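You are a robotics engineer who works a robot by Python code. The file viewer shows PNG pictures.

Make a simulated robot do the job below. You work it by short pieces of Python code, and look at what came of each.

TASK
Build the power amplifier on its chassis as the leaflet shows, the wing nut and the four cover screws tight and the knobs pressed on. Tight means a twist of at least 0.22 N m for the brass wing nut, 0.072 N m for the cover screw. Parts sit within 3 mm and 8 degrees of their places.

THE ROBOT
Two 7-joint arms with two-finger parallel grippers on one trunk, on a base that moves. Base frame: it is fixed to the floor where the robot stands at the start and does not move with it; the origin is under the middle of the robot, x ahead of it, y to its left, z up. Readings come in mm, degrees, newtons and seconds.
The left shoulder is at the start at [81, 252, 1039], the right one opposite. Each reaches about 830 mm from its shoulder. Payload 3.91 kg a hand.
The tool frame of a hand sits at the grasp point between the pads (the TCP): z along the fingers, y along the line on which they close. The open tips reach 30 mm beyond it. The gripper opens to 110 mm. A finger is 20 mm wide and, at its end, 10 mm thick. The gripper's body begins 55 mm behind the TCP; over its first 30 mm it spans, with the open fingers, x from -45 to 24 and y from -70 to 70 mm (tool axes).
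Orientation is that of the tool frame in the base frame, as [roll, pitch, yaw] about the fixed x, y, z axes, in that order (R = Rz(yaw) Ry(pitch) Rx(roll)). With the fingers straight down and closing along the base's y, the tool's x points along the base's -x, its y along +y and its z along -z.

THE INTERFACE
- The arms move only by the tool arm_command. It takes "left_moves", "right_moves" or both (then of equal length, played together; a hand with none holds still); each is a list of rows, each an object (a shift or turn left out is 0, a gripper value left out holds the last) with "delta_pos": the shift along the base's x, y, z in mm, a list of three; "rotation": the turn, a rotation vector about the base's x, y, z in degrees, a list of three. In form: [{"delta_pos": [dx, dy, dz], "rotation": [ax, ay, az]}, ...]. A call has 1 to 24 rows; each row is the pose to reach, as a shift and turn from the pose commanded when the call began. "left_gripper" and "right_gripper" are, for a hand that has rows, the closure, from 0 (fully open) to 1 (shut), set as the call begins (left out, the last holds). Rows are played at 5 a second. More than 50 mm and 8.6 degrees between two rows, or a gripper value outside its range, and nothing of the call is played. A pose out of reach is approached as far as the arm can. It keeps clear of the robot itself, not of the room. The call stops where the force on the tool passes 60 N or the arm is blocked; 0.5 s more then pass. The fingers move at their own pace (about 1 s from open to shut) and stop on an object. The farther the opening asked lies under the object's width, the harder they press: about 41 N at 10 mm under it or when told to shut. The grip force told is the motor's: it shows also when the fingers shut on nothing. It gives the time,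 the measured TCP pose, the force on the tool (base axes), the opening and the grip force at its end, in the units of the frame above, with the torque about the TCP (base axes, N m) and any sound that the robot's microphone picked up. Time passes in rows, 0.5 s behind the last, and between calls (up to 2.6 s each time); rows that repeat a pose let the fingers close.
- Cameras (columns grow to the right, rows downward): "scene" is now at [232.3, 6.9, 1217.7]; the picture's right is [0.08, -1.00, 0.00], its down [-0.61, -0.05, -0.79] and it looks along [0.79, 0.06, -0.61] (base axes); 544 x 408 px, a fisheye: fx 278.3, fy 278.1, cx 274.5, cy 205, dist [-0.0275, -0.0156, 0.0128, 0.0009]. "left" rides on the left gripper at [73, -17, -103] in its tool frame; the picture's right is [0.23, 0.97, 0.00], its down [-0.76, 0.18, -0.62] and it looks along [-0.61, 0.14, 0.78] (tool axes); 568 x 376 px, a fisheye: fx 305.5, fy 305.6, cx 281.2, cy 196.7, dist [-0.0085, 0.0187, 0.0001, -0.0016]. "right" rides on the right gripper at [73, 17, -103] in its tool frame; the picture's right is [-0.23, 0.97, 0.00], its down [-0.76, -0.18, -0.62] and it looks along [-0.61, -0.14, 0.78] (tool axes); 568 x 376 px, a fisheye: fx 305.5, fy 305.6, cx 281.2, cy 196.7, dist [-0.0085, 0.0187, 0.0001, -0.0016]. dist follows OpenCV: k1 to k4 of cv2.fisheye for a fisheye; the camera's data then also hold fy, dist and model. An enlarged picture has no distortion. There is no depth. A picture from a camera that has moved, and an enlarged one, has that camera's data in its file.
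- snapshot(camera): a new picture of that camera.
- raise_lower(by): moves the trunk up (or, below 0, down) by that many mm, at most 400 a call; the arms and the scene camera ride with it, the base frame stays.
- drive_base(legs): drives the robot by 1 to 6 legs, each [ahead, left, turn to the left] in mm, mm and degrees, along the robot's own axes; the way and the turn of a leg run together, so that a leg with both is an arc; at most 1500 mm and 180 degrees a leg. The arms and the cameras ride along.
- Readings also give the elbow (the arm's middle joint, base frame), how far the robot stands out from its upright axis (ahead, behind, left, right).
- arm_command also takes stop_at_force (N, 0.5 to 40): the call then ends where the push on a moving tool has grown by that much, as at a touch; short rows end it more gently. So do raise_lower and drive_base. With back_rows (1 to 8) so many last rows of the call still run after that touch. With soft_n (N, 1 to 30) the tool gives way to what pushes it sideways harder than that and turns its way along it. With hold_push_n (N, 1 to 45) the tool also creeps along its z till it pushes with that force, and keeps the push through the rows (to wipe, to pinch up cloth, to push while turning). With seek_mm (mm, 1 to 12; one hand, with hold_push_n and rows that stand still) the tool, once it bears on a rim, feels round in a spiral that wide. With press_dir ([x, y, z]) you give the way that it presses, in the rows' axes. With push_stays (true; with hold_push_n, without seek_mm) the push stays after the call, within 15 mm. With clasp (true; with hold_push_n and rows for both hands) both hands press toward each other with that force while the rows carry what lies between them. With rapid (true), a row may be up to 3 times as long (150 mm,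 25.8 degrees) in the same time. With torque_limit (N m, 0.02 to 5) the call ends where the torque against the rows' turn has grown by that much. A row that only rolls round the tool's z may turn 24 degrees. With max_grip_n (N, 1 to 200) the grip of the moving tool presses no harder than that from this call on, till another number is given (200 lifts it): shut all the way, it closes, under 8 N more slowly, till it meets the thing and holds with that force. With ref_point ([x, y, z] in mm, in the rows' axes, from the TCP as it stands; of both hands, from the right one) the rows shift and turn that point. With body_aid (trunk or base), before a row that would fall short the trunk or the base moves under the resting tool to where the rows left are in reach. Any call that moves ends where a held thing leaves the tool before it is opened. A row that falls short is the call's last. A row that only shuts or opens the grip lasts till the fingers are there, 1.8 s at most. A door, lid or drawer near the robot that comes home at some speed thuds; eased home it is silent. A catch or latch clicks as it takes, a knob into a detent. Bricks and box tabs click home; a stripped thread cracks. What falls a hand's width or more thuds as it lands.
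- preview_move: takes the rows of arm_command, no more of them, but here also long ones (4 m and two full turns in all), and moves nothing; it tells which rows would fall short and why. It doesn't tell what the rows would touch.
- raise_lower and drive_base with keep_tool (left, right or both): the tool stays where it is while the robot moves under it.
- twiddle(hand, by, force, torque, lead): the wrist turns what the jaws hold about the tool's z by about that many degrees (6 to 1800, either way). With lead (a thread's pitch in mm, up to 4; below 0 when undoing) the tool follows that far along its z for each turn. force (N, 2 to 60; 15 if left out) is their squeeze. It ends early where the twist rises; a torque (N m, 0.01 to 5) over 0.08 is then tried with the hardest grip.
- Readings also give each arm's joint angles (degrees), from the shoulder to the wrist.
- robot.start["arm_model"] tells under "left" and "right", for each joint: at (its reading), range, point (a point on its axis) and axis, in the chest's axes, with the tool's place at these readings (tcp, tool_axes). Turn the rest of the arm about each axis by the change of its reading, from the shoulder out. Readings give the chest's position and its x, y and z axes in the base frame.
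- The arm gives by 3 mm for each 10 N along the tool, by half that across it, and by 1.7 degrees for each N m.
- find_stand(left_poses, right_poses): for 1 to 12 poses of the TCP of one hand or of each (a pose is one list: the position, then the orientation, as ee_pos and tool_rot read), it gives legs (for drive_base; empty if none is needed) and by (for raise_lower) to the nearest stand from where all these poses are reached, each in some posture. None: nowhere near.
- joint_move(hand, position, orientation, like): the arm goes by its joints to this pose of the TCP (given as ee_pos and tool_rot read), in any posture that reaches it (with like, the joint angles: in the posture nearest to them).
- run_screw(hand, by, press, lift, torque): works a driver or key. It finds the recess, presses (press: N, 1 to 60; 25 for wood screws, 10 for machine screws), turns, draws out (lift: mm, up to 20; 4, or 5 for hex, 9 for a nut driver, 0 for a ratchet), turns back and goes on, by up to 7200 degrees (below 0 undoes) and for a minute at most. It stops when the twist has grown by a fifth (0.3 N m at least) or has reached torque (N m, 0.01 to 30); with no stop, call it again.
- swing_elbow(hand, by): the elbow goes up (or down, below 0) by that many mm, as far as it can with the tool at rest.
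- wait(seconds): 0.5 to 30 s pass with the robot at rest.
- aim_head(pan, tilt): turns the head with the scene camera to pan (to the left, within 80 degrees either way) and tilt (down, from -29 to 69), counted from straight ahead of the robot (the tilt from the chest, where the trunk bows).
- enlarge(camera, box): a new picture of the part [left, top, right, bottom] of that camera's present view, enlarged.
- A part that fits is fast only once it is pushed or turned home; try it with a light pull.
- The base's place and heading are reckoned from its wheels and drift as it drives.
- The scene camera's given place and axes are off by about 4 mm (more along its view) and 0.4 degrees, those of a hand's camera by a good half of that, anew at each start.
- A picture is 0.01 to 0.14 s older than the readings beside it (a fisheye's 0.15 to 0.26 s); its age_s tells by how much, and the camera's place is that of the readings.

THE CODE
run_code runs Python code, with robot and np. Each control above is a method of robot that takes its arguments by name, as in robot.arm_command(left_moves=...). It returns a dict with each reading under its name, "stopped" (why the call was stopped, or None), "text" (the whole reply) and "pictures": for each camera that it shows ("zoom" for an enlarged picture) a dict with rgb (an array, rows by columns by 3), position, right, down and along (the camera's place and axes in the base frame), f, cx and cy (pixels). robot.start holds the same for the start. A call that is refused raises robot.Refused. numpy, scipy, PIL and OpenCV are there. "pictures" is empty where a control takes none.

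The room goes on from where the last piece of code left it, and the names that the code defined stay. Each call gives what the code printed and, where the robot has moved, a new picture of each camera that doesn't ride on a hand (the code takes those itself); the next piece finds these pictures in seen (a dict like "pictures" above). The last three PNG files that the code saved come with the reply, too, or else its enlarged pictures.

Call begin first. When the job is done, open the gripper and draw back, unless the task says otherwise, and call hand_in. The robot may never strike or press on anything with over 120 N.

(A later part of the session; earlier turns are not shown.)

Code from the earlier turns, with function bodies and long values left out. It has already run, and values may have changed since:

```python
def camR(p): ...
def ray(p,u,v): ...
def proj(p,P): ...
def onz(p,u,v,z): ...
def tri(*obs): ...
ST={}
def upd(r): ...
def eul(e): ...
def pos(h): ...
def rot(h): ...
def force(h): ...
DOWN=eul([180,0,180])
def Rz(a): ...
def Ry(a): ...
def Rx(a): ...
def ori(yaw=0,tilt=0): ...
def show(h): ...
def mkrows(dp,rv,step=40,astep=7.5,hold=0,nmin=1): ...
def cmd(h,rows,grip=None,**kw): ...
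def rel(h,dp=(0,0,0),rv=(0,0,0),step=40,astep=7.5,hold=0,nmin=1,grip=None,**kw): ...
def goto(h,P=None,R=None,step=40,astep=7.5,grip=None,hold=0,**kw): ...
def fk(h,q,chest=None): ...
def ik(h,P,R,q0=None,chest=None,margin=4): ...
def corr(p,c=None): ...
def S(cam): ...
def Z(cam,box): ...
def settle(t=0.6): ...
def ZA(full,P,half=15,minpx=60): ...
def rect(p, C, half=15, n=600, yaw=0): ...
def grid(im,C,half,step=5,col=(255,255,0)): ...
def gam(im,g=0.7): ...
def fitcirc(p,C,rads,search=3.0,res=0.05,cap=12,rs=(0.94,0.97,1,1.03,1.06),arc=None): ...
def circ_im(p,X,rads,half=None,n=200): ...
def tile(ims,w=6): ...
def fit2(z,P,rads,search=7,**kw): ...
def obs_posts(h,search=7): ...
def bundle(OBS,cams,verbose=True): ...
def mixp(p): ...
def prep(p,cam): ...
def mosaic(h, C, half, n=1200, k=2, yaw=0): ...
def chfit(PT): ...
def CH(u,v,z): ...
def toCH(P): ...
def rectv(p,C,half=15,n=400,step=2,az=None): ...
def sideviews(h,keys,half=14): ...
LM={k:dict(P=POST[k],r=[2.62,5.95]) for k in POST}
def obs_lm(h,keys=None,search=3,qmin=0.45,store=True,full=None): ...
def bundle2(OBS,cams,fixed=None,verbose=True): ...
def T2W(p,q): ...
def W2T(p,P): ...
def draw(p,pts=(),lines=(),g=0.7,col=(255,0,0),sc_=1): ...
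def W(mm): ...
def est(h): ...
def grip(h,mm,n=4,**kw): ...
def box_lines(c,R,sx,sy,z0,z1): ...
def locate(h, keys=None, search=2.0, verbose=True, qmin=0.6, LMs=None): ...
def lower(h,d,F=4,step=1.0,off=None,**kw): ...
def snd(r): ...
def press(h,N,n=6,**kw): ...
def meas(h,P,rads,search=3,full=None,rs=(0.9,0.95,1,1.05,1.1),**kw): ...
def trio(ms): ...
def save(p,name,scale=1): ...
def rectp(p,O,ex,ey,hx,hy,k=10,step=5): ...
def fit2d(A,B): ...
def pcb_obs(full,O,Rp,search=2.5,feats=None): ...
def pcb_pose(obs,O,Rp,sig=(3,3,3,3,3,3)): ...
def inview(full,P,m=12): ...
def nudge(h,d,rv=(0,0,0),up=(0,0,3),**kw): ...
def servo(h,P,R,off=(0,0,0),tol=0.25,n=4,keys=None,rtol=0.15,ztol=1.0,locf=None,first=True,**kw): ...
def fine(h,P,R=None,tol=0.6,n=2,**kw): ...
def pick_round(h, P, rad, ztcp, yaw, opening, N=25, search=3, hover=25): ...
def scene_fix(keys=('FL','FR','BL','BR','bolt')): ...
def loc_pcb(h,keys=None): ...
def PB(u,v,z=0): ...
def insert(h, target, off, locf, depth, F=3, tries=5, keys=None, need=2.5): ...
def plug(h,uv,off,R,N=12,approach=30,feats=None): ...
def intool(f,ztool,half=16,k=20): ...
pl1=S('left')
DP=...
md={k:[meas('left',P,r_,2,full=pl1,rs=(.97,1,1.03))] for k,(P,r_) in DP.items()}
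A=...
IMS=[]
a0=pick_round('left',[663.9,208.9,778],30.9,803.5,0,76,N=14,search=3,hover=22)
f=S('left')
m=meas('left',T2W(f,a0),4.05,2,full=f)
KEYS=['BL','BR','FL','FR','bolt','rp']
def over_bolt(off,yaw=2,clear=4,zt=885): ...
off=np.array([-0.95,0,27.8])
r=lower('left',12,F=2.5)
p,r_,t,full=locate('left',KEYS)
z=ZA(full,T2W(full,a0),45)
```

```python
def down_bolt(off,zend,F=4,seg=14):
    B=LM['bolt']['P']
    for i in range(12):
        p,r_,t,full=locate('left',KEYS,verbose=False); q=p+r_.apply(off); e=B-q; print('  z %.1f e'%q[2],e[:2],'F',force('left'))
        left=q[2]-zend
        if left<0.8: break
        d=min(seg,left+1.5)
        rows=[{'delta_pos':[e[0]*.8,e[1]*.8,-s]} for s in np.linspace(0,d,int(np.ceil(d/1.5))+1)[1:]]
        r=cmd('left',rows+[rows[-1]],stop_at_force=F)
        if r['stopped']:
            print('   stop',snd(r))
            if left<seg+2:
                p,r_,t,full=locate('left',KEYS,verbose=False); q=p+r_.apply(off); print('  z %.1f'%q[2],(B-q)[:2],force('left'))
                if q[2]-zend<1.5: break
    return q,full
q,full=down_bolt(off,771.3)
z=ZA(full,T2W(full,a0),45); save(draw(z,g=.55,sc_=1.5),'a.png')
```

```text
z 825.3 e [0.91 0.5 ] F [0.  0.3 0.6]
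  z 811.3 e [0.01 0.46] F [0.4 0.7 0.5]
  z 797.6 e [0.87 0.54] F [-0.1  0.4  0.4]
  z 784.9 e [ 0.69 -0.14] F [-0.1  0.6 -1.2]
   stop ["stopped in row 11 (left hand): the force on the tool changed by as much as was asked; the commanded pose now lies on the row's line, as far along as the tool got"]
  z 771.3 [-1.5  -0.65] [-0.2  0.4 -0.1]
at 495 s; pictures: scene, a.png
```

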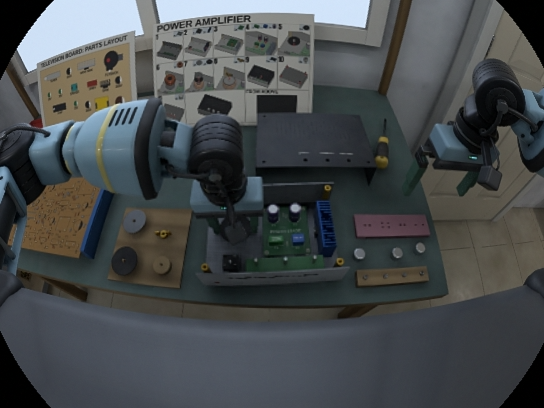

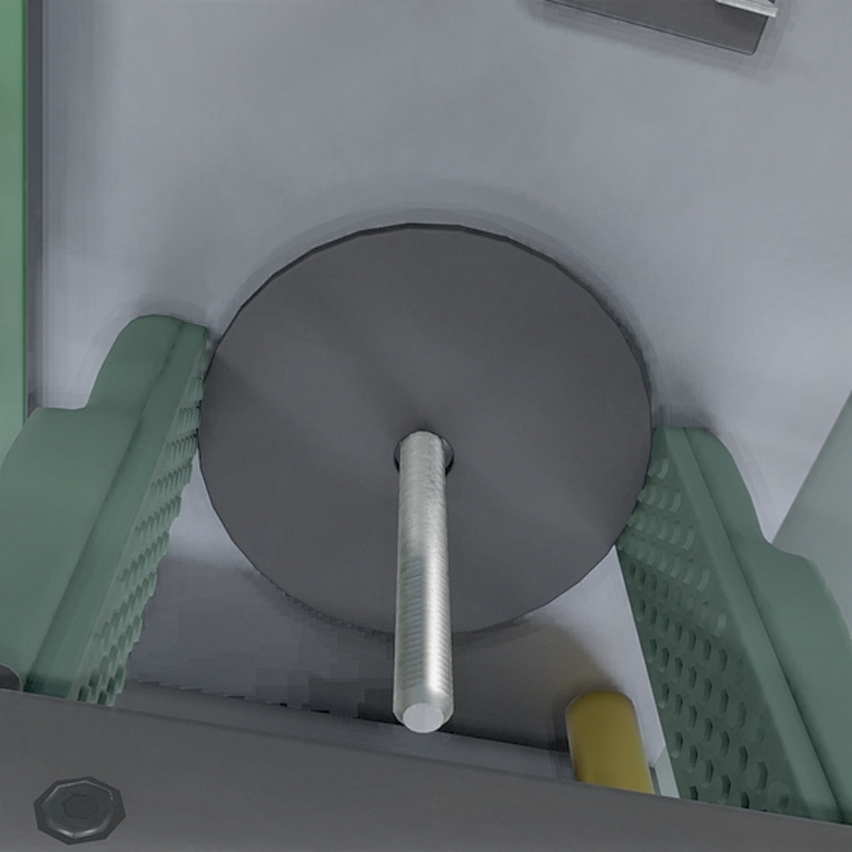

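```python
IMS=[]
grip('left',69,n=5); rel('left',[0,0,20],step=5); rel('left',[0,0,75],step=20)
p,r_,t,full=locate('left',KEYS); B=LM['bolt']['P']; m=meas('left',[B[0],B[1],771],31,3,full=full,rs=(.98,1,1.02)); print('pad',m['X']+t-B,m['r'],m['q'])
goto('left',[900,300,900],ori(0,10),grip=0); goto('left',[935,305,885],ori(0,10)); settle(); f1=S('left'); show('left')
TP=np.array([945.,299,795]); z1=ZA(f1,TP,50); mt=[meas('left',TP,4.2,7,full=f1,rs=(.8,.9,1,1.1,1.2))]
goto('left',[890,280,860],ori(0,-10)); settle(); f2=S('left'); z2=ZA(f2,TP,50); mt.append(meas('left',TP,4.2,7,full=f2,rs=(.8,.9,1,1.1,1.2)))
print([(m['X'],m['r'],m['q']) for m in mt]); X,e=trio(mt); print(X,e)
save(tile([grid(gam(rect(z1,X,45,700)),X,45,5),rectv(z2,X,45,700,5)],2),'a.png'); save(tile(IMS,6),'b.png')
```

```text
loc [ 0.24  0.73 -0.24] [('BL', 0.15), ('BR', 0.12), ('bolt', 0.02)]
pad [  0.8    0.51 -56.03] [31.] 0.7469253226828492
left pos [934.8 306.4 886. ] rot [179.7, -10.2, -179.7] F [-0.2 -0.6  0.4] T [-0.04, 0.01, -0.03] w 109.8 g 0.1 J [123.1, 31.7, -96.3, 55.3, -81.7, 96.2, -156.1] stop: None
[(array([946.28, 305.22, 795.  ]), array([4.16]), np.float64(0.6063989899808805)), (array([944.41, 304.06, 795.  ]), array([4.09]), np.float64(0.8404281990974012))]
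[947.39 305.25 791.63] [0.26 0.26]
at 504 s; pictures: scene, a.png, b.png
```

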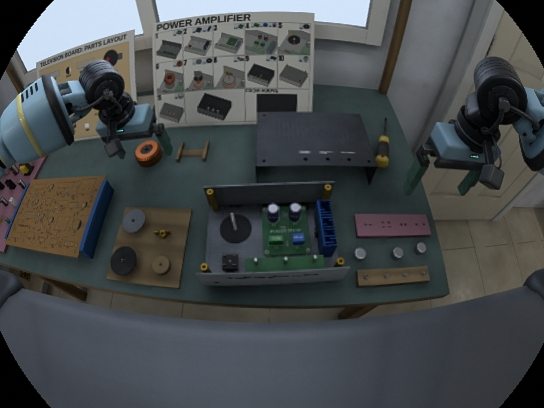

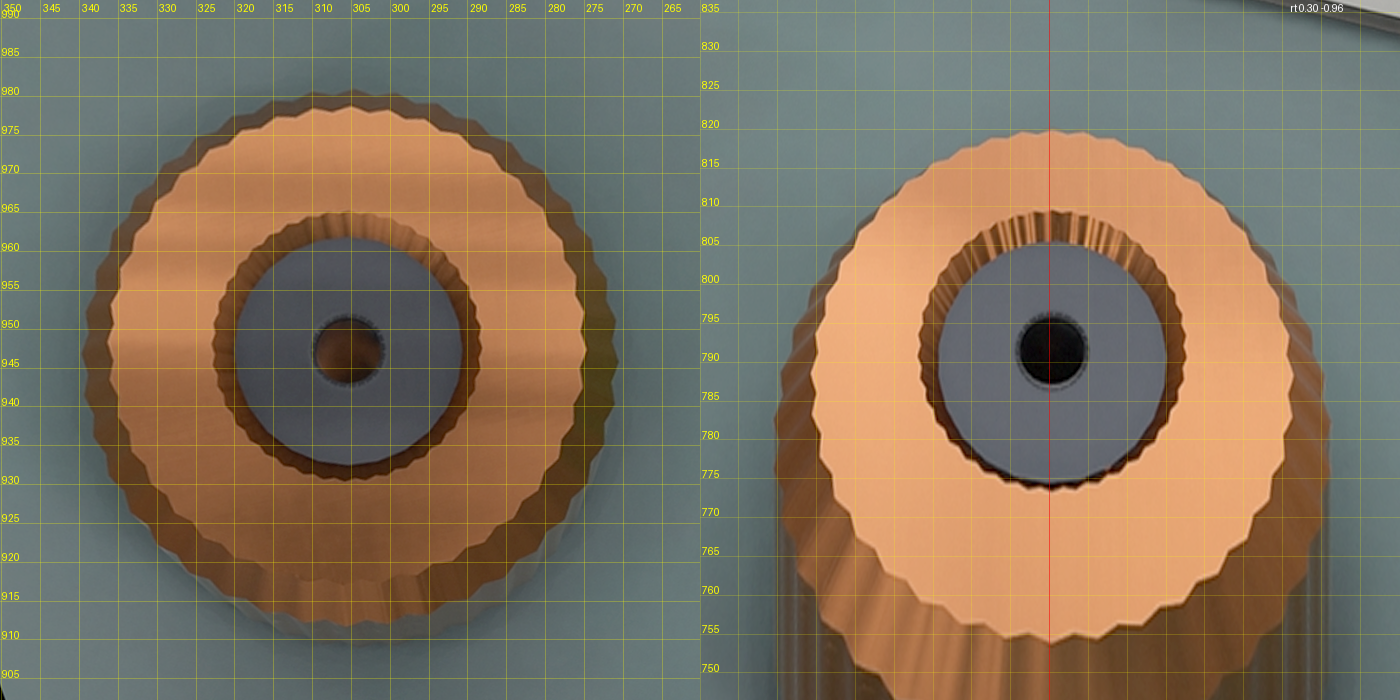

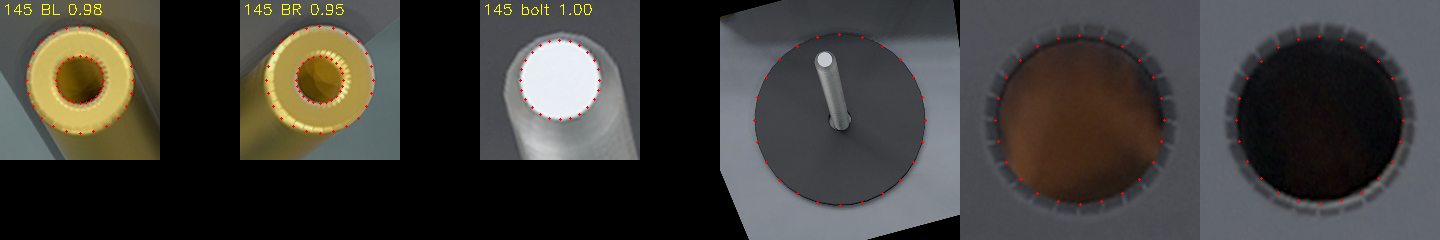

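```python
IMS=[]
goto('left',[940,303,860],ori(0))
a0=pick_round('left',[947.4,305.2,791.7],14.6,799,0,86,N=60,search=3,hover=35)
r=rel('left',[0,0,15],step=3,hold=1); print(r['stopped'],snd(r),force('left'))
rel('left',[-20,0,50],step=15); settle(); f=S('left'); m=meas('left',T2W(f,a0),14.6,2,full=f,rs=(.98,1,1.02)); print(W2T(f,m['X']),m['r'],m['q']); m=meas('left',T2W(f,a0),4.2,2,full=f); print(W2T(f,m['X']),m['r'],m['q']); show('left')
z=ZA(f,T2W(f,a0),45); save(draw(z,g=.55,sc_=1.5),'a.png'); save(tile(IMS,6),'b.png')
```

```text
top [947.6  303.84 791.7 ] [14.67] 0.77 e [-0.49  1.16]
  top [946.3  304.62 791.7 ] [14.53] 0.79 e [0.18 0.01]
  before grip [-0.47 -0.34  6.95] [946.4  305.29 798.65]
left pos [946.8 305.  798.5] rot [179.7, 0.1, -179.9] F [ 0.2 -1.6 -0.3] T [0.07, -0.05, -0.01] w 69.7 g 41.6 J [114.5, 34.5, -97.0, 61.2, -89.7, 78.4, -152.8] stop: None
  in hand [-0.4  -0.09  7.11] [14.53] 0.7734927370565459 [946.49 305.05 798.81]
None [] [-1.   0.  -5.3]
[-0.44 -0.03  7.11] [14.53] 0.8059291389178869
[-0.42 -0.05  7.11] [4.18] 0.8109165096803137
left pos [925.6 305.4 864.7] rot [179.7, 0.0, -179.8] F [ 0.5 -0.3 -4.8] T [-0.03, 0.0, -0.03] w 69.7 g 41.1 J [120.4, 39.9, -95.3, 71.7, -88.8, 84.8, -147.9] stop: None
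at 521 s; pictures: scene, a.png, b.png
```

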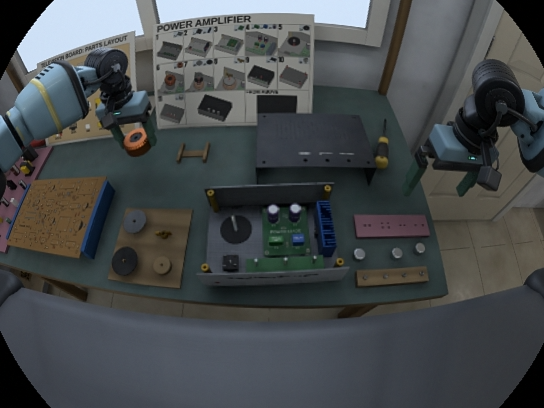

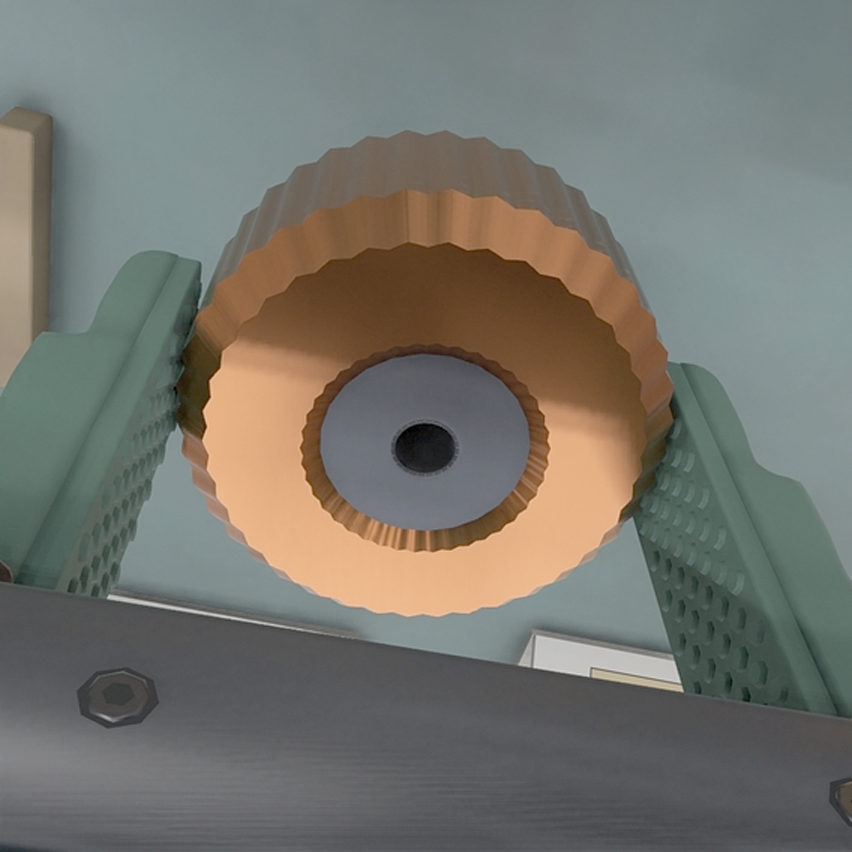

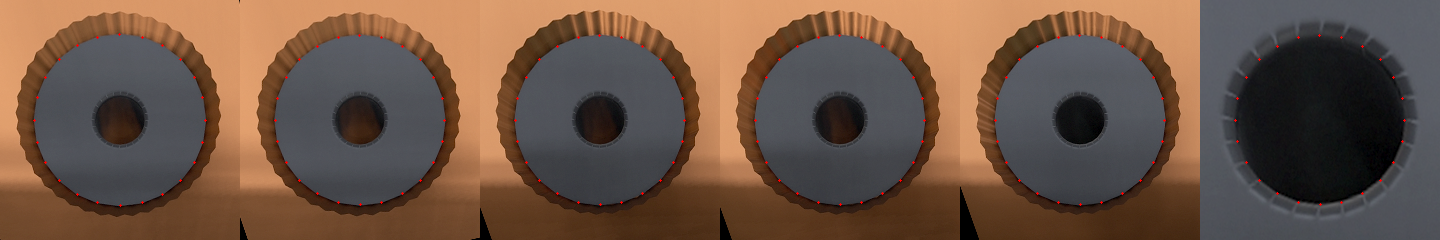

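```python
off=np.array([-0.42,-0.05,38.8])
e,t,full=over_bolt(off,zt=895)
q,full=down_bolt(off,771.0,F=4,seg=10)
z=ZA(full,T2W(full,a0),45); save(draw(z,g=.55,sc_=1.5),'a.png')
```

```text
loc [-0.1  -1.09  0.15] [('BR', 0.04)]
  loc [-0.2   0.16 -0.12] [('BL', 0.02), ('BR', 0.01)]
  err [ 0.44  0.47 -3.23] [-0.04  0.2   0.25]
  loc [-0.41 -0.62  0.35] [('BL', 0.07), ('BR', 0.09)]
  err [-0.01 -0.59 -0.26] [-0.05  0.19  0.2 ]
  loc [-1.2  -0.85  0.05] [('BL', 0.06), ('BR', 0.1)]
  err [ 0.56 -0.09 -0.54] [-0.05  0.19  0.2 ]
  loc [ 0.08 -0.32 -0.29] [('BL', 0.05), ('BR', 0.04)]
  err [-0.75 -0.17  1.02] [-0.06  0.25  0.24]
  z 829.8 e [-0.75 -0.2 ] F [ 0.4  0.  -6.9]
  z 820.0 e [-0.35  1.38] F [ 0.7  0.8 -5.6]
  z 809.9 e [-0.25 -0.34] F [ 0.7 -0.2 -6.1]
  z 800.8 e [1.04 0.12] F [-0.4  0.4 -5.1]
  z 790.3 e [-0.19 -0.11] F [-0.5  0.9 -5.7]
  z 780.3 e [-0.39 -0.49] F [ 0.1  1.1 -5.8]
  z 771.0 e [0.57 0.94] F [ 0.  0. -5.]
at 547 s; pictures: scene, a.png
```

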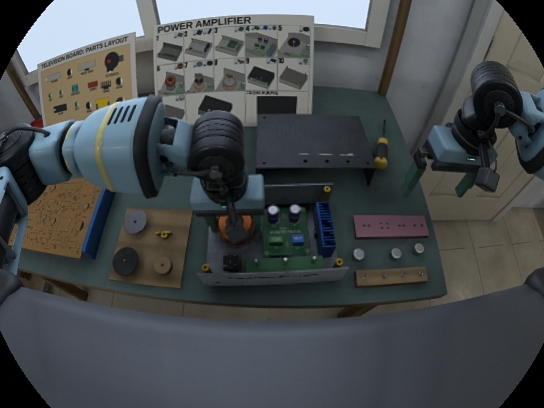

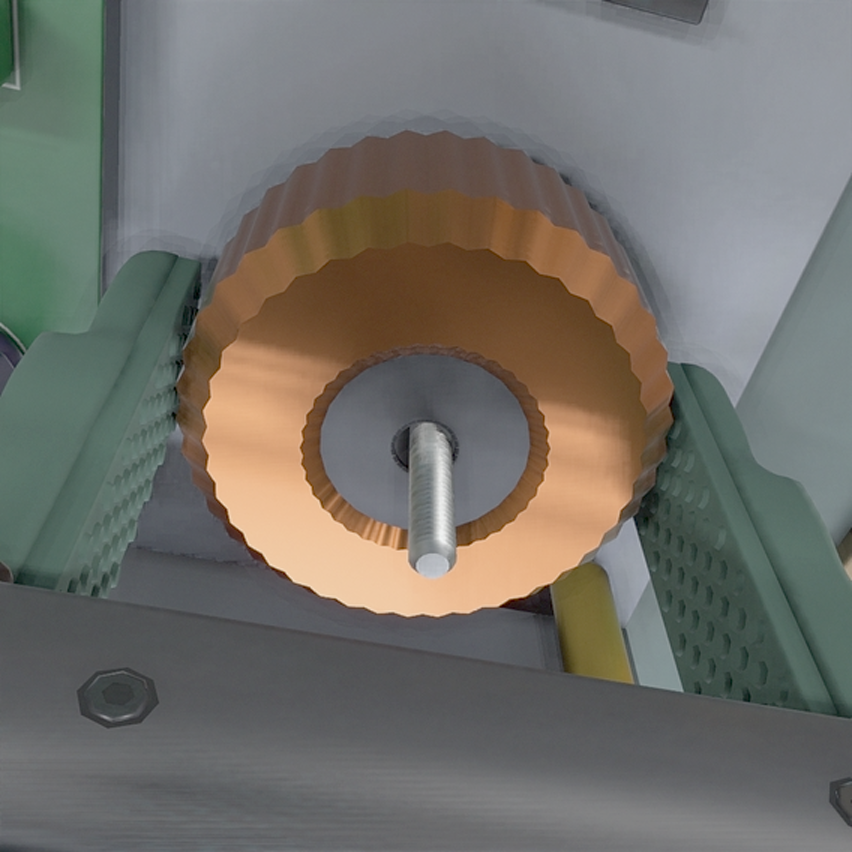

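```python
r=rel('left',[0.2,0.5,-4],step=1,hold=1,stop_at_force=7); print(snd(r),force('left'))
press('left',3,n=3)
p,r_,t,full=locate('left',KEYS); print(p+r_.apply(off)-LM['bolt']['P']+[0,0,LM['bolt']['P'][2]],force('left'))
grip('left',77,n=5); rel('left',[0,0,25],step=5); rel('left',[0,0,60],step=20)
p,r_,t,full=locate('left',KEYS); m=meas('left',[B[0],B[1],802.7],14.55,3,full=full,rs=(.98,1,1.02)); print('toroid',m['X']+t-B,m['r'],m['q'])
IMS=[]
goto('left',[680,290,890],ori(0),grip=W(76))
a0=pick_round('left',[666.6,293.2,778],30.9,803.5,0,76,N=14,search=3,hover=22)
r=rel('left',[0,0,12],step=2,hold=1,stop_at_force=6); print(r['stopped'],snd(r),force('left'))
rel('left',[0,0,45],step=15); settle(); f=S('left'); m=meas('left',T2W(f,a0),4.1,2,full=f); a1=W2T(f,m['X']); print(a1,m['r'],m['q']); show('left')
z=ZA(f,T2W(f,a0),45); save(draw(z,g=.55,sc_=1.2),'a.png')
```

```text
["stopped in row 5 (left hand): the force on the tool changed by as much as was asked; the commanded pose now lies on the row's line, as far along as the tool got"] [-0.3  0.6 -5.6]
press [743.2  68.2 809.7] [-0.4 -0.2 -3.7] [0.05, -0.02, 0.02] []
  loc [-0.06 -0.26 -0.04] [('bolt', 0.02)]
[ -0.42  -0.64 770.91] [-0.3  0.7 -3.4]
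  loc [0.73 0.27 0.49] [('BL', 0.1), ('BR', 0.16), ('bolt', 0.02)]
toroid [ -0.77  -0.89 -23.6 ] [14.48] 0.8332075355804124
  top [667.34 292.74 778.  ] [30.9] 0.68 e [1.58 2.35]
  top [665.84 293.04 778.  ] [30.59] 0.69 e [-0.86  0.02]
  top [665.9  292.72 778.  ] [30.9] 0.68 e [1.6 0.1]
  before grip [ 1.36 -0.1  25.58] [668.12 293.13 803.59]
left pos [668.8 292.7 803.6] rot [179.6, 0.3, -180.0] F [ 0.4 -0.6  0.9] T [-0.01, 0.0, 0.03] w 61.2 g 11.0 J [116.6, 69.3, -105.3, 133.3, -104.8, 77.5, -113.9] stop: None
  in hand [ 1.4  -0.24 25.58] [30.75] 0.5857226635621926 [668.12 293.13 803.59]
None [] [-0.1 -0.3 -0.1]
[ 1.4  -0.14 25.58] [4.1] 0.9210111887745651
left pos [669.1 292.8 860.2] rot [179.6, 0.3, -180.0] F [-0.4  0.5 -0.7] T [0.0, -0.02, -0.02] w 61.2 g 11.4 J [122.1, 71.1, -99.6, 135.7, -96.0, 84.2, -114.9] stop: None
at 573 s; pictures: scene, a.png
```

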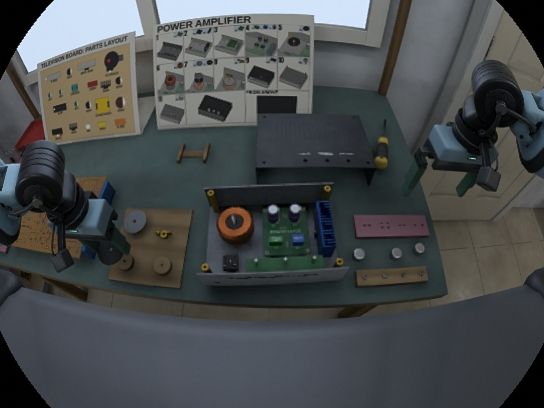

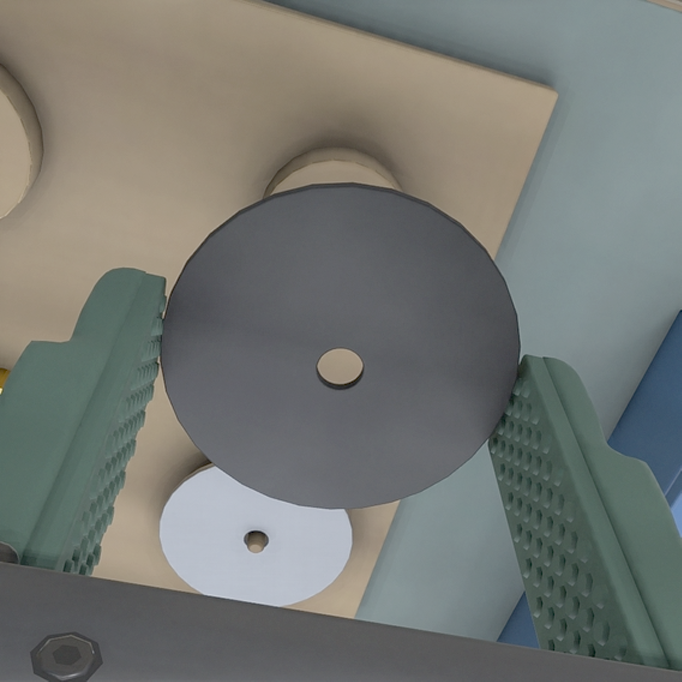

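```python
off=np.array([1.4,-0.14,27.8])
e,t,full=over_bolt(off)
q,full=down_bolt(off,806.3,F=4,seg=10)
z=ZA(full,T2W(full,a0),45); im1=draw(z,g=.55)
if q[2]<809:
    grip('left',69,n=5); rel('left',[0,0,20],step=5); rel('left',[0,0,40],step=20)
    p,r_,t,full=locate('left',KEYS); z=ZA(full,[B[0],B[1],807],45); im2=draw(z,g=.55)
    m=meas('left',[B[0],B[1],807],31,3,full=full,rs=(.98,1,1.02)); print('pad2',m['X']+t-B,m['r'],m['q'])
    save(tile([im1,im2],2),'a.png')
else: save(im1,'a.png')
```

```text
loc [ 0.38 -0.11  0.67] [('BL', 0.1), ('BR', 0.18)]
  loc [ 0.47  0.83 -0.14] [('BL', 0.04), ('BR', 0.07)]
  err [ 0.54  2.02 -3.17] [ 0.26 -0.04 -0.14]
  loc [-1.   -0.81 -0.98] [('BL', 0.04), ('BR', 0.06), ('bolt', 0.09)]
  err [ 0.66 -0.32  0.24] [ 0.25 -0.1  -0.15]
  loc [-0.73 -0.09 -0.14] [('BL', 0.07), ('BR', 0.03)]
  err [-0.43 -0.45  0.39] [ 0.27 -0.11 -0.1 ]
  loc [-0.7  -0.07 -0.27] [('BL', 0.09), ('BR', 0.03)]
  err [-0.46 -0.42  0.32] [ 0.27 -0.11 -0.11]
  z 830.6 e [-0.49 -0.37] F [-0.7  0.1  0. ]
  z 821.0 e [0.05 0.58] F [ 0.4 -0.4 -0.7]
  z 811.2 e [1.18 0.22] F [-0.4  0.1  0.2]
   stop ["stopped in row 6 (left hand): the force on the tool changed by as much as was asked; the commanded pose now lies on the row's line, as far along as the tool got"]
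  z 806.9 [-0.64  0.02] [-0.1 -1.   0.4]
  loc [-0.34  0.54 -0.44] [('BL', 0.06), ('BR', 0.04), ('bolt', 0.04)]
pad2 [  0.3   -0.12 -20.23] [30.84] 0.5237378281508606
at 596 s; pictures: scene, a.png
```

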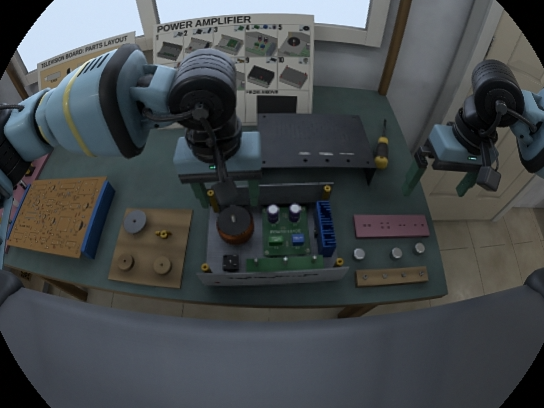

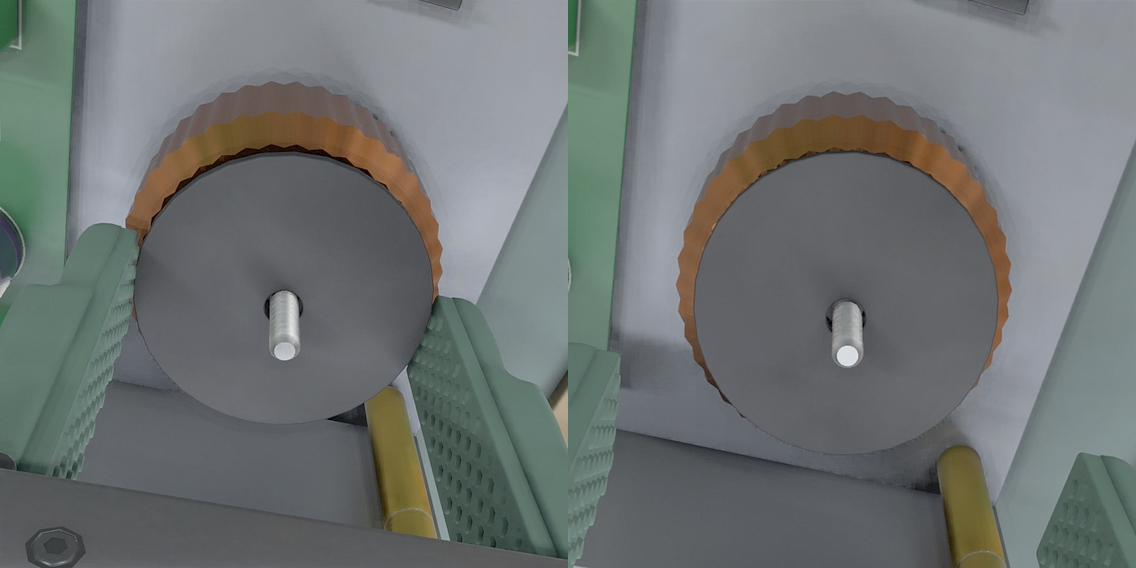

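```python
IMS=[]
goto('left',[750,200,890],ori(0),grip=W(72)); goto('left',[756,290,860],ori(0))
a0=pick_round('left',[756.5,290.5,778.1],27.9,803.7,0,72,N=14,search=3,hover=22)
r=rel('left',[0,0,12],step=2,hold=1,stop_at_force=6); print(r['stopped'],snd(r),force('left'))
rel('left',[0,0,45],step=15); settle(); f=S('left'); m=meas('left',T2W(f,a0),3.58,2,full=f); a1=W2T(f,m['X']); print(a1,m['r'],m['q']); show('left')
z=ZA(f,T2W(f,a0),45); im1=draw(z,g=.55)
off=a1+[0,0,2]
e,t,full=over_bolt(off)
q,full=down_bolt(off,809.8,F=4,seg=8)
z=ZA(full,T2W(full,a0),45); save(tile([im1,draw(z,g=.55)],2),'a.png')
```

```text
top [756.68 289.94 778.1 ] [27.76] 0.87 e [-1.58  0.95]
  top [757.06 291.   778.1 ] [27.76] 0.89 e [ 0.65 -0.32]
  top [756.7  290.16 778.1 ] [27.76] 0.91 e [-0.65 -0.32]
  before grip [-1.34  0.1  26.67] [755.85 290.02 804.77]
left pos [756.4 290.1 804.9] rot [179.9, -0.1, -179.8] F [ 0.2  0.5 -0.2] T [-0.02, -0.02, 0.02] w 55.3 g 11.4 J [116.3, 60.1, -100.7, 115.5, -98.6, 77.9, -122.9] stop: None
  in hand [-1.4  -0.1  26.67] [27.9] 0.7824841906980249 [755.85 290.13 804.78]
None [] [-0.5  0.2 -0.7]
[-1.44 -0.16 26.67] [3.67] 0.9580761154156778
left pos [756.1 290.  860.4] rot [179.9, 0.1, -179.8] F [0.2 0.  0.1] T [0.0, 0.02, 0.01] w 55.3 g 11.7 J [121.2, 61.3, -96.4, 117.6, -92.7, 84.6, -123.2] stop: None
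  loc [ 0.02 -0.4   0.08] [('BL', 0.05), ('BR', 0.04)]
  loc [ 0.26 -0.7   0.06] [('BL', 0.03), ('BR', 0.04)]
  err [-1.54  0.24 -0.89] [ 0.08 -0.14  0.23]
  loc [-0.66 -0.46  0.23] [('BL', 0.05), ('BR', 0.07)]
  err [ 1.31 -0.94  0.35] [ 0.09 -0.13  0.17]
  loc [-1.03  0.15 -0.24] [('BL', 0.01), ('BR', 0.06)]
  err [-0.09  0.72 -0.65] [ 0.07 -0.12  0.18]
  loc [-0.44 -0.05 -0.12] [('BL', 0.03), ('BR', 0.0)]
  err [-0.2  -0.39 -0.64] [ 0.05 -0.13  0.19]
  z 831.4 e [-0.19 -0.35] F [-0.4 -0.7 -0.3]
  z 822.8 e [-0.56 -0.02] F [ 0.8  0.7 -0.4]
  z 814.7 e [-0.09 -0.36] F [-1.2 -0.3 -0.3]
  z 808.6 e [-0.05 -0.59] F [-0.3 -0.2 -1.3]
at 632 s; pictures: scene, a.png
```

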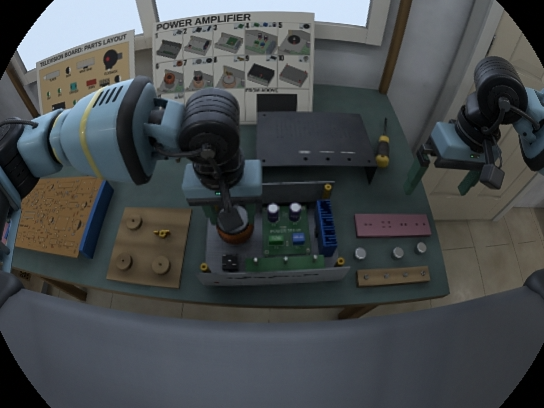

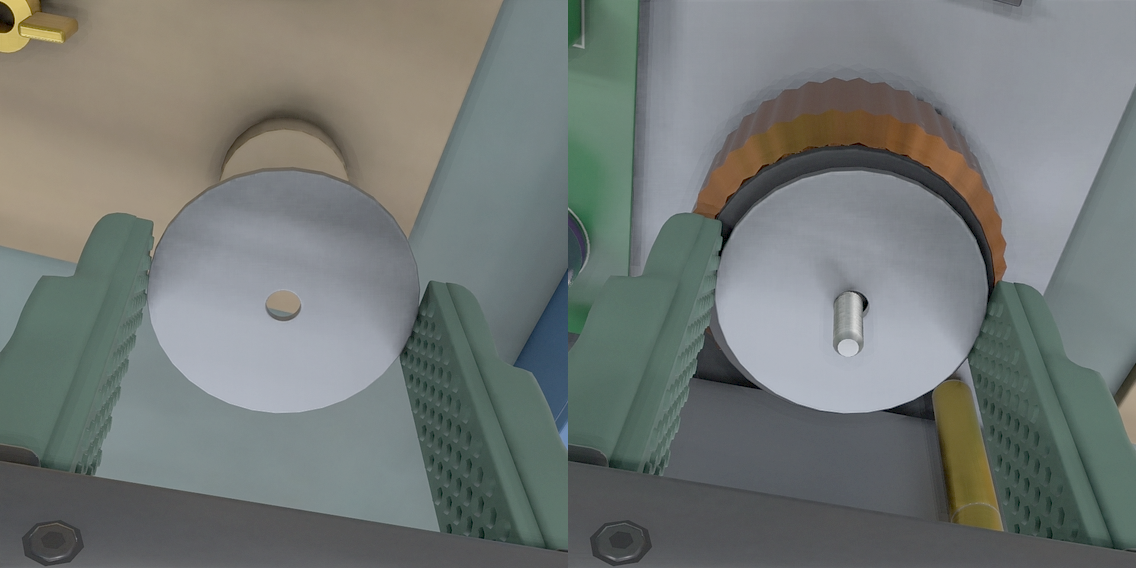

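```python
grip('left',64,n=5); rel('left',[0,0,20],step=5); rel('left',[0,0,40],step=20)
p,r_,t,full=locate('left',KEYS); z=ZA(full,[B[0],B[1],807],45); im2=draw(z,g=.55)
m=meas('left',[B[0],B[1],809],27.9,3,full=full,rs=(.98,1,1.02)); print('washer',m['X']+t-B,m['r'],m['q'])
IMS=[]
goto('left',[735,190,890],ori(3.5),grip=W(46))
a0=pick_round('left',[729.8,216,775.4],[7.4,3.25],801,3.5,46,N=20,search=3,hover=22)
r=rel('left',[0,0,12],step=2,hold=1,stop_at_force=6); print(r['stopped'],snd(r),force('left'))
rel('left',[0,0,45],step=15); settle(); f=S('left'); m=meas('left',T2W(f,a0),[7.4,3.25],2,full=f); a1=W2T(f,m['X']); print(a1,m['r'],m['q']); show('left')
z=ZA(f,T2W(f,a0),25); save(tile([im2,draw(z,g=.55)],2),'a.png')
```

```text
loc [-1.27  0.2  -0.01] [('BL', 0.03), ('BR', 0.11), ('bolt', 0.04)]
washer [ -0.29   0.46 -17.81] [27.76] 0.9813150512868952
  top [730.26 216.02 775.4 ] [7.47 3.28] 0.87 e [1.37 0.22]
  top [730.5  215.44 775.4 ] [7.47 3.28] 0.87 e [-0.74  0.32]
  top [730.12 215.6  775.4 ] [7.47 3.28] 0.87 e [0.28 0.26]
  before grip [-0.9  -0.07 25.53] [729.11 215.8  800.93]
left pos [729.2 215.6 801.2] rot [179.7, -0.2, -176.0] F [ 0.4 -0.4  0.3] T [-0.01, 0.01, 0.02] w 33.1 g 17.3 J [115.8, 51.2, -99.9, 121.4, -100.3, 80.1, -104.5] stop: None
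  in hand [-0.84 -0.3  25.53] [7.47 3.28] 0.8694078761273991 [729.11 215.85 800.93]
None [] [0.  1.1 0.9]
[-0.82 -0.28 25.53] [7.47 3.28] 0.807139229500605
left pos [729.  215.2 857.7] rot [179.7, -0.2, -176.0] F [-0.3  0.4 -1.2] T [0.01, 0.03, 0.03] w 33.1 g 17.1 J [120.6, 52.1, -96.2, 123.0, -93.6, 85.0, -104.8] stop: None
at 652 s; pictures: scene, a.png
```

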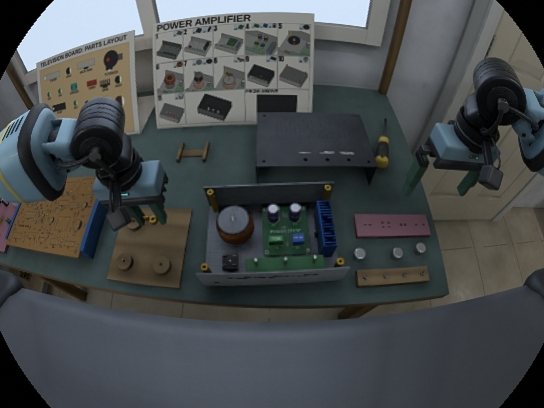

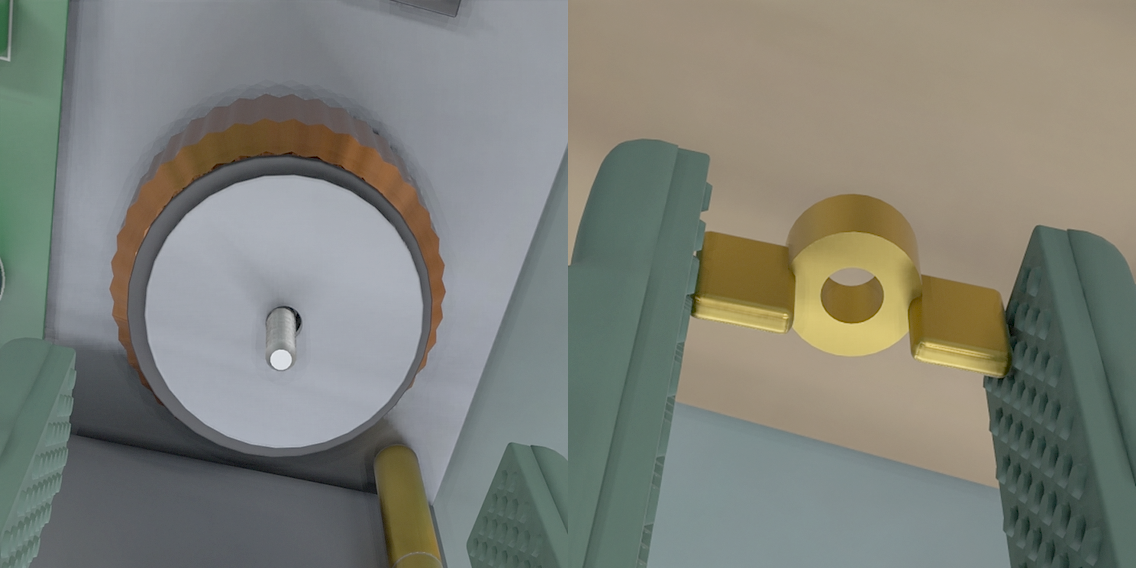

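```python
off=a1+[0,0,10]
goto('left',[735,200,890],ori(60)); goto('left',[743,100,890],ori(150)); goto('left',[743,69,890],ori(200)); show('left')
e,t,full=over_bolt(off,yaw=200,clear=2.5,zt=880)
r=lower('left',7,F=3)
p,r_,t,full=locate('left',KEYS); print(p+r_.apply(off)-B,force('left'))
z=ZA(full,T2W(full,a0),25); save(draw(z,g=.55,sc_=1.5),'a.png')
```

```text
left pos [742.2  70.  888.9] rot [-180.0, -0.5, 19.7] F [-0.8  0.2  0. ] T [0.03, 0.0, -0.01] w 33.1 g 17.2 J [119.2, 26.6, -90.8, 111.5, -92.0, 89.3, 104.9] stop: None
  loc [-0.04 -0.16  0.82] [('BL', 0.09), ('BR', 0.22), ('bolt', 0.05)]
  loc [-0.06 -0.15  0.24] [('BL', 0.08), ('BR', 0.1)]
  err [ 0.13  1.02 -4.29] [-0.13 -0.03 -0.09]
  loc [-0.1   0.25 -0.45] [('BL', 0.18), ('BR', 0.22)]
  err [ 0.26 -0.11  0.96] [-0.1  -0.03 -0.14]
lower: None | F [ 2.2 -1.1  0.4] T [-0.02, -0.06, 0.0] []
  loc [-0.11 -0.13  0.48] [('BL', 0.04), ('BR', 0.06)]
[-0.21  0.65 -4.89] [ 1.8 -0.7 -0.3]
at 668 s; pictures: scene, a.png
```

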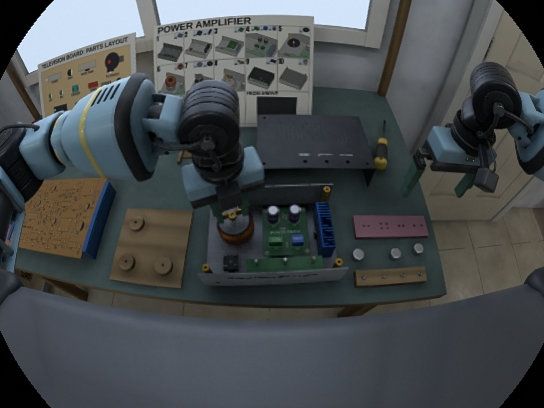

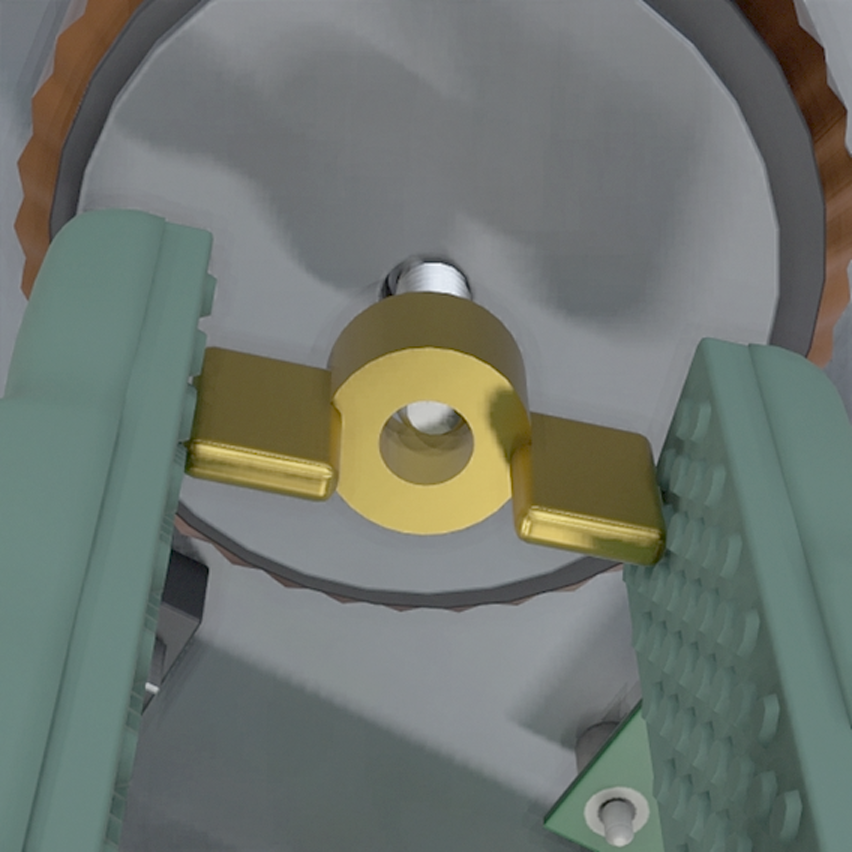

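```python
r=rel('left',[0.3,-0.4,-1.5],hold=1,stop_at_force=4); print(snd(r),force('left'))
if not r['stopped']: r=lower('left',13,F=3.5)
p,r_,t,full=locate('left',KEYS); print(p+r_.apply(off)-B,force('left'))
m=meas('left',T2W(full,a1),[7.4,3.25],2,full=full); print(W2T(full,m['X']),m['r'],m['q'])
z=ZA(full,T2W(full,a0),25); save(draw(z,g=.55,sc_=1.5),'a.png')
```

```text
[] [ 0.9 -0.7  0.2]
lower: stopped in row 8 (left hand): the force on the tool changed by as much as was asked; the commanded pose now lies on the row's line, as far along as the tool got | F [-0.1  1.  -0.1] T [-0.03, 0.0, 0.02] []
  loc [ 0.3  -0.51 -0.72] [('BL', 0.11), ('BR', 0.25), ('bolt', 0.07)]
[  0.27   0.32 -13.39] [ 3.1  0.6 -0.6]
[-0.51 -0.31 25.53] [7.44 3.27] 0.6366946122832436
at 671 s; pictures: scene, a.png
```

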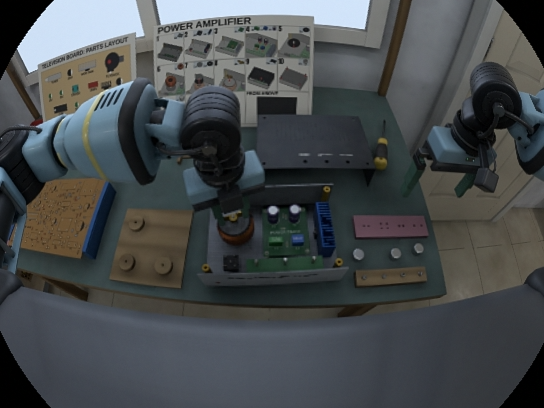

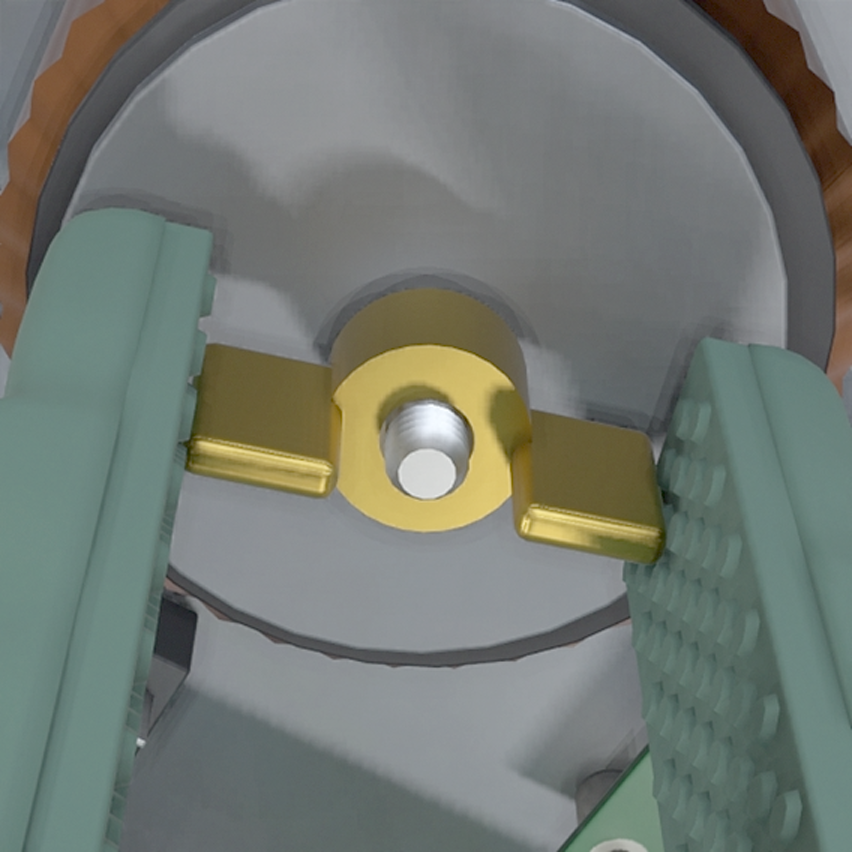

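```python
def turn(h,ang,step=7.5,**kw):
    n=int(np.ceil(abs(ang)/step)); rows=[{'rotation':[0,0,ang*i/n]} for i in range(1,n+1)]
    return cmd(h,rows,**kw)
def yaw(h): return (rot(h)*DOWN.inv()).as_euler('zyx',degrees=True)[0]
def nutstate():
    p,r_,t,full=locate('left',KEYS,verbose=False); e=p+r_.apply(off)-B
    print('  yaw %.1f'%yaw('left'),'nut',e[:2],'z %.2f'%(e[2]+B[2]),'F',force('left'),'T',ST['left_ft_torque'],'J7',ST['left_joint angles'][6]); return e,full
off=np.array([-0.6,-0.3,35.5])
r=turn('left',-180,hold_push_n=3,torque_limit=0.15,ref_point=rot('left').apply([-0.6,-0.3,0]).tolist()); print(snd(r),force('left'),ST['left_ft_torque'])
e,full=nutstate()
z=ZA(full,T2W(full,a0),25); save(draw(z,g=.55,sc_=1.5),'a.png')
```

```text
[] [ 0.9 -3.8  2.7] [0.04, 0.04, 0.02]
  yaw 20.2 nut [-0.34 -0.34] z 812.73 F [ 1.  -3.4  2.2] T [0.09, -0.01, 0.03] J7 -74.7
at 677 s; pictures: scene, a.png
```

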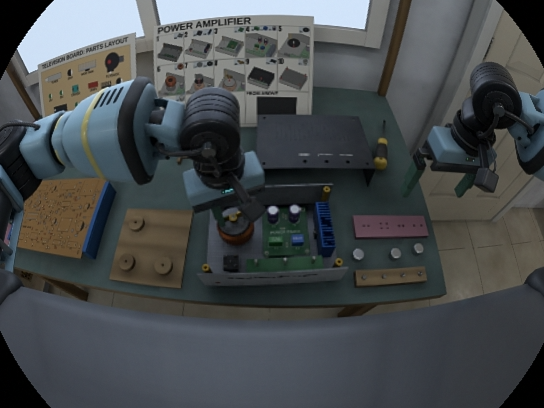

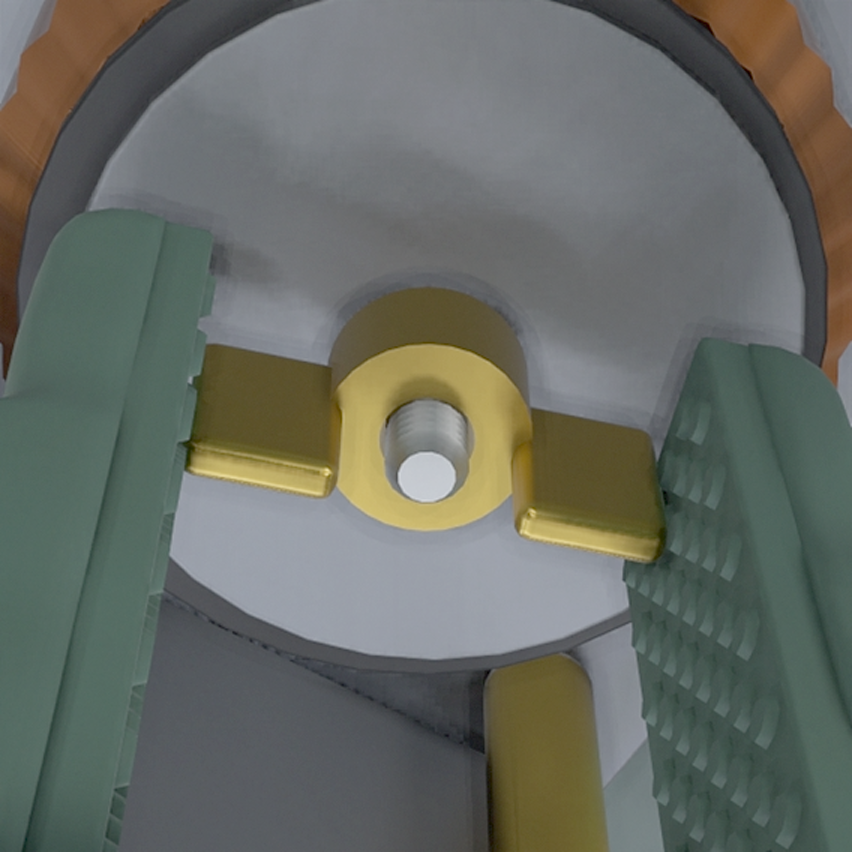

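```python
zh=822.7
def hub(full=None):
    global zh
    if full is None: settle(0.5); full=S('left')
    mb=meas('left',B,2.1,2,full=full,rs=(.97,1,1.03)); mh=meas('left',[mb['X'][0],mb['X'][1],zh],7.45,1.5,full=full,rs=(.98,1,1.02))
    o,d=ray(mh['p'],*mh['uv']); s=(mb['X'][:2]-o[:2])@d[:2]/(d[:2]@d[:2]); zh=(o+s*d)[2]
    e=mb['X']-full['tcp']; return zh,e,mb['q'],mh['q'],full
def restroke(ang=180):
    grip('left',44,n=3); turn('left',ang,step=22.5); 
    z_,e,q1,q2,full=hub(); dz=z_+25.5-full['tcp'][2]
    if np.linalg.norm(e[:2])>0.6 or abs(dz)>1.5:
        nudge('left',[e[0],e[1],dz]); z_,e,q1,q2,full=hub()
    grip('left',0,n=5,max_grip_n=15); print('  hub z %.2f'%z_,'e',e[:2],round(q1,2),round(q2,2),'w',ST['left_width'],'F',force('left'),'yaw %.1f'%yaw('left'))
    return e
for i in range(3):
    IMS=[]
    e=restroke()
    r=turn('left',-180,hold_push_n=2,torque_limit=0.12); print(i,snd(r),force('left'),ST['left_ft_torque'],'yaw %.1f'%yaw('left'))
    if r['stopped']: break
z_,e,q1,q2,full=hub(); print(z_)
z=ZA(full,T2W(full,a0),25); save(draw(z,g=.55,sc_=1.2),'a.png')
```

```text
hub z 821.58 e [-0.43 -1.01] 1.0 0.74 w 33.3 F [ 2.7 -2.8  0.2] yaw -159.7
0 [] [-0.4 -3.5  1.2] [0.03, 0.01, 0.0] yaw 20.4
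  hub z 821.18 e [-0.02 -0.24] 1.0 0.75 w 33.5 F [-0.1 -0.1  0.3] yaw -159.7
1 [] [ 4.1 -0.6  2.8] [0.08, -0.05, 0.03] yaw 20.3
  hub z 820.81 e [ 0.05 -0.39] 1.0 0.75 w 33.6 F [ 0.4 -4.   0.1] yaw -159.9
2 [] [ 0.1 -0.5  3.2] [0.01, 0.05, 0.07] yaw 20.2
820.2400989718301
at 711 s; pictures: scene, a.png
```

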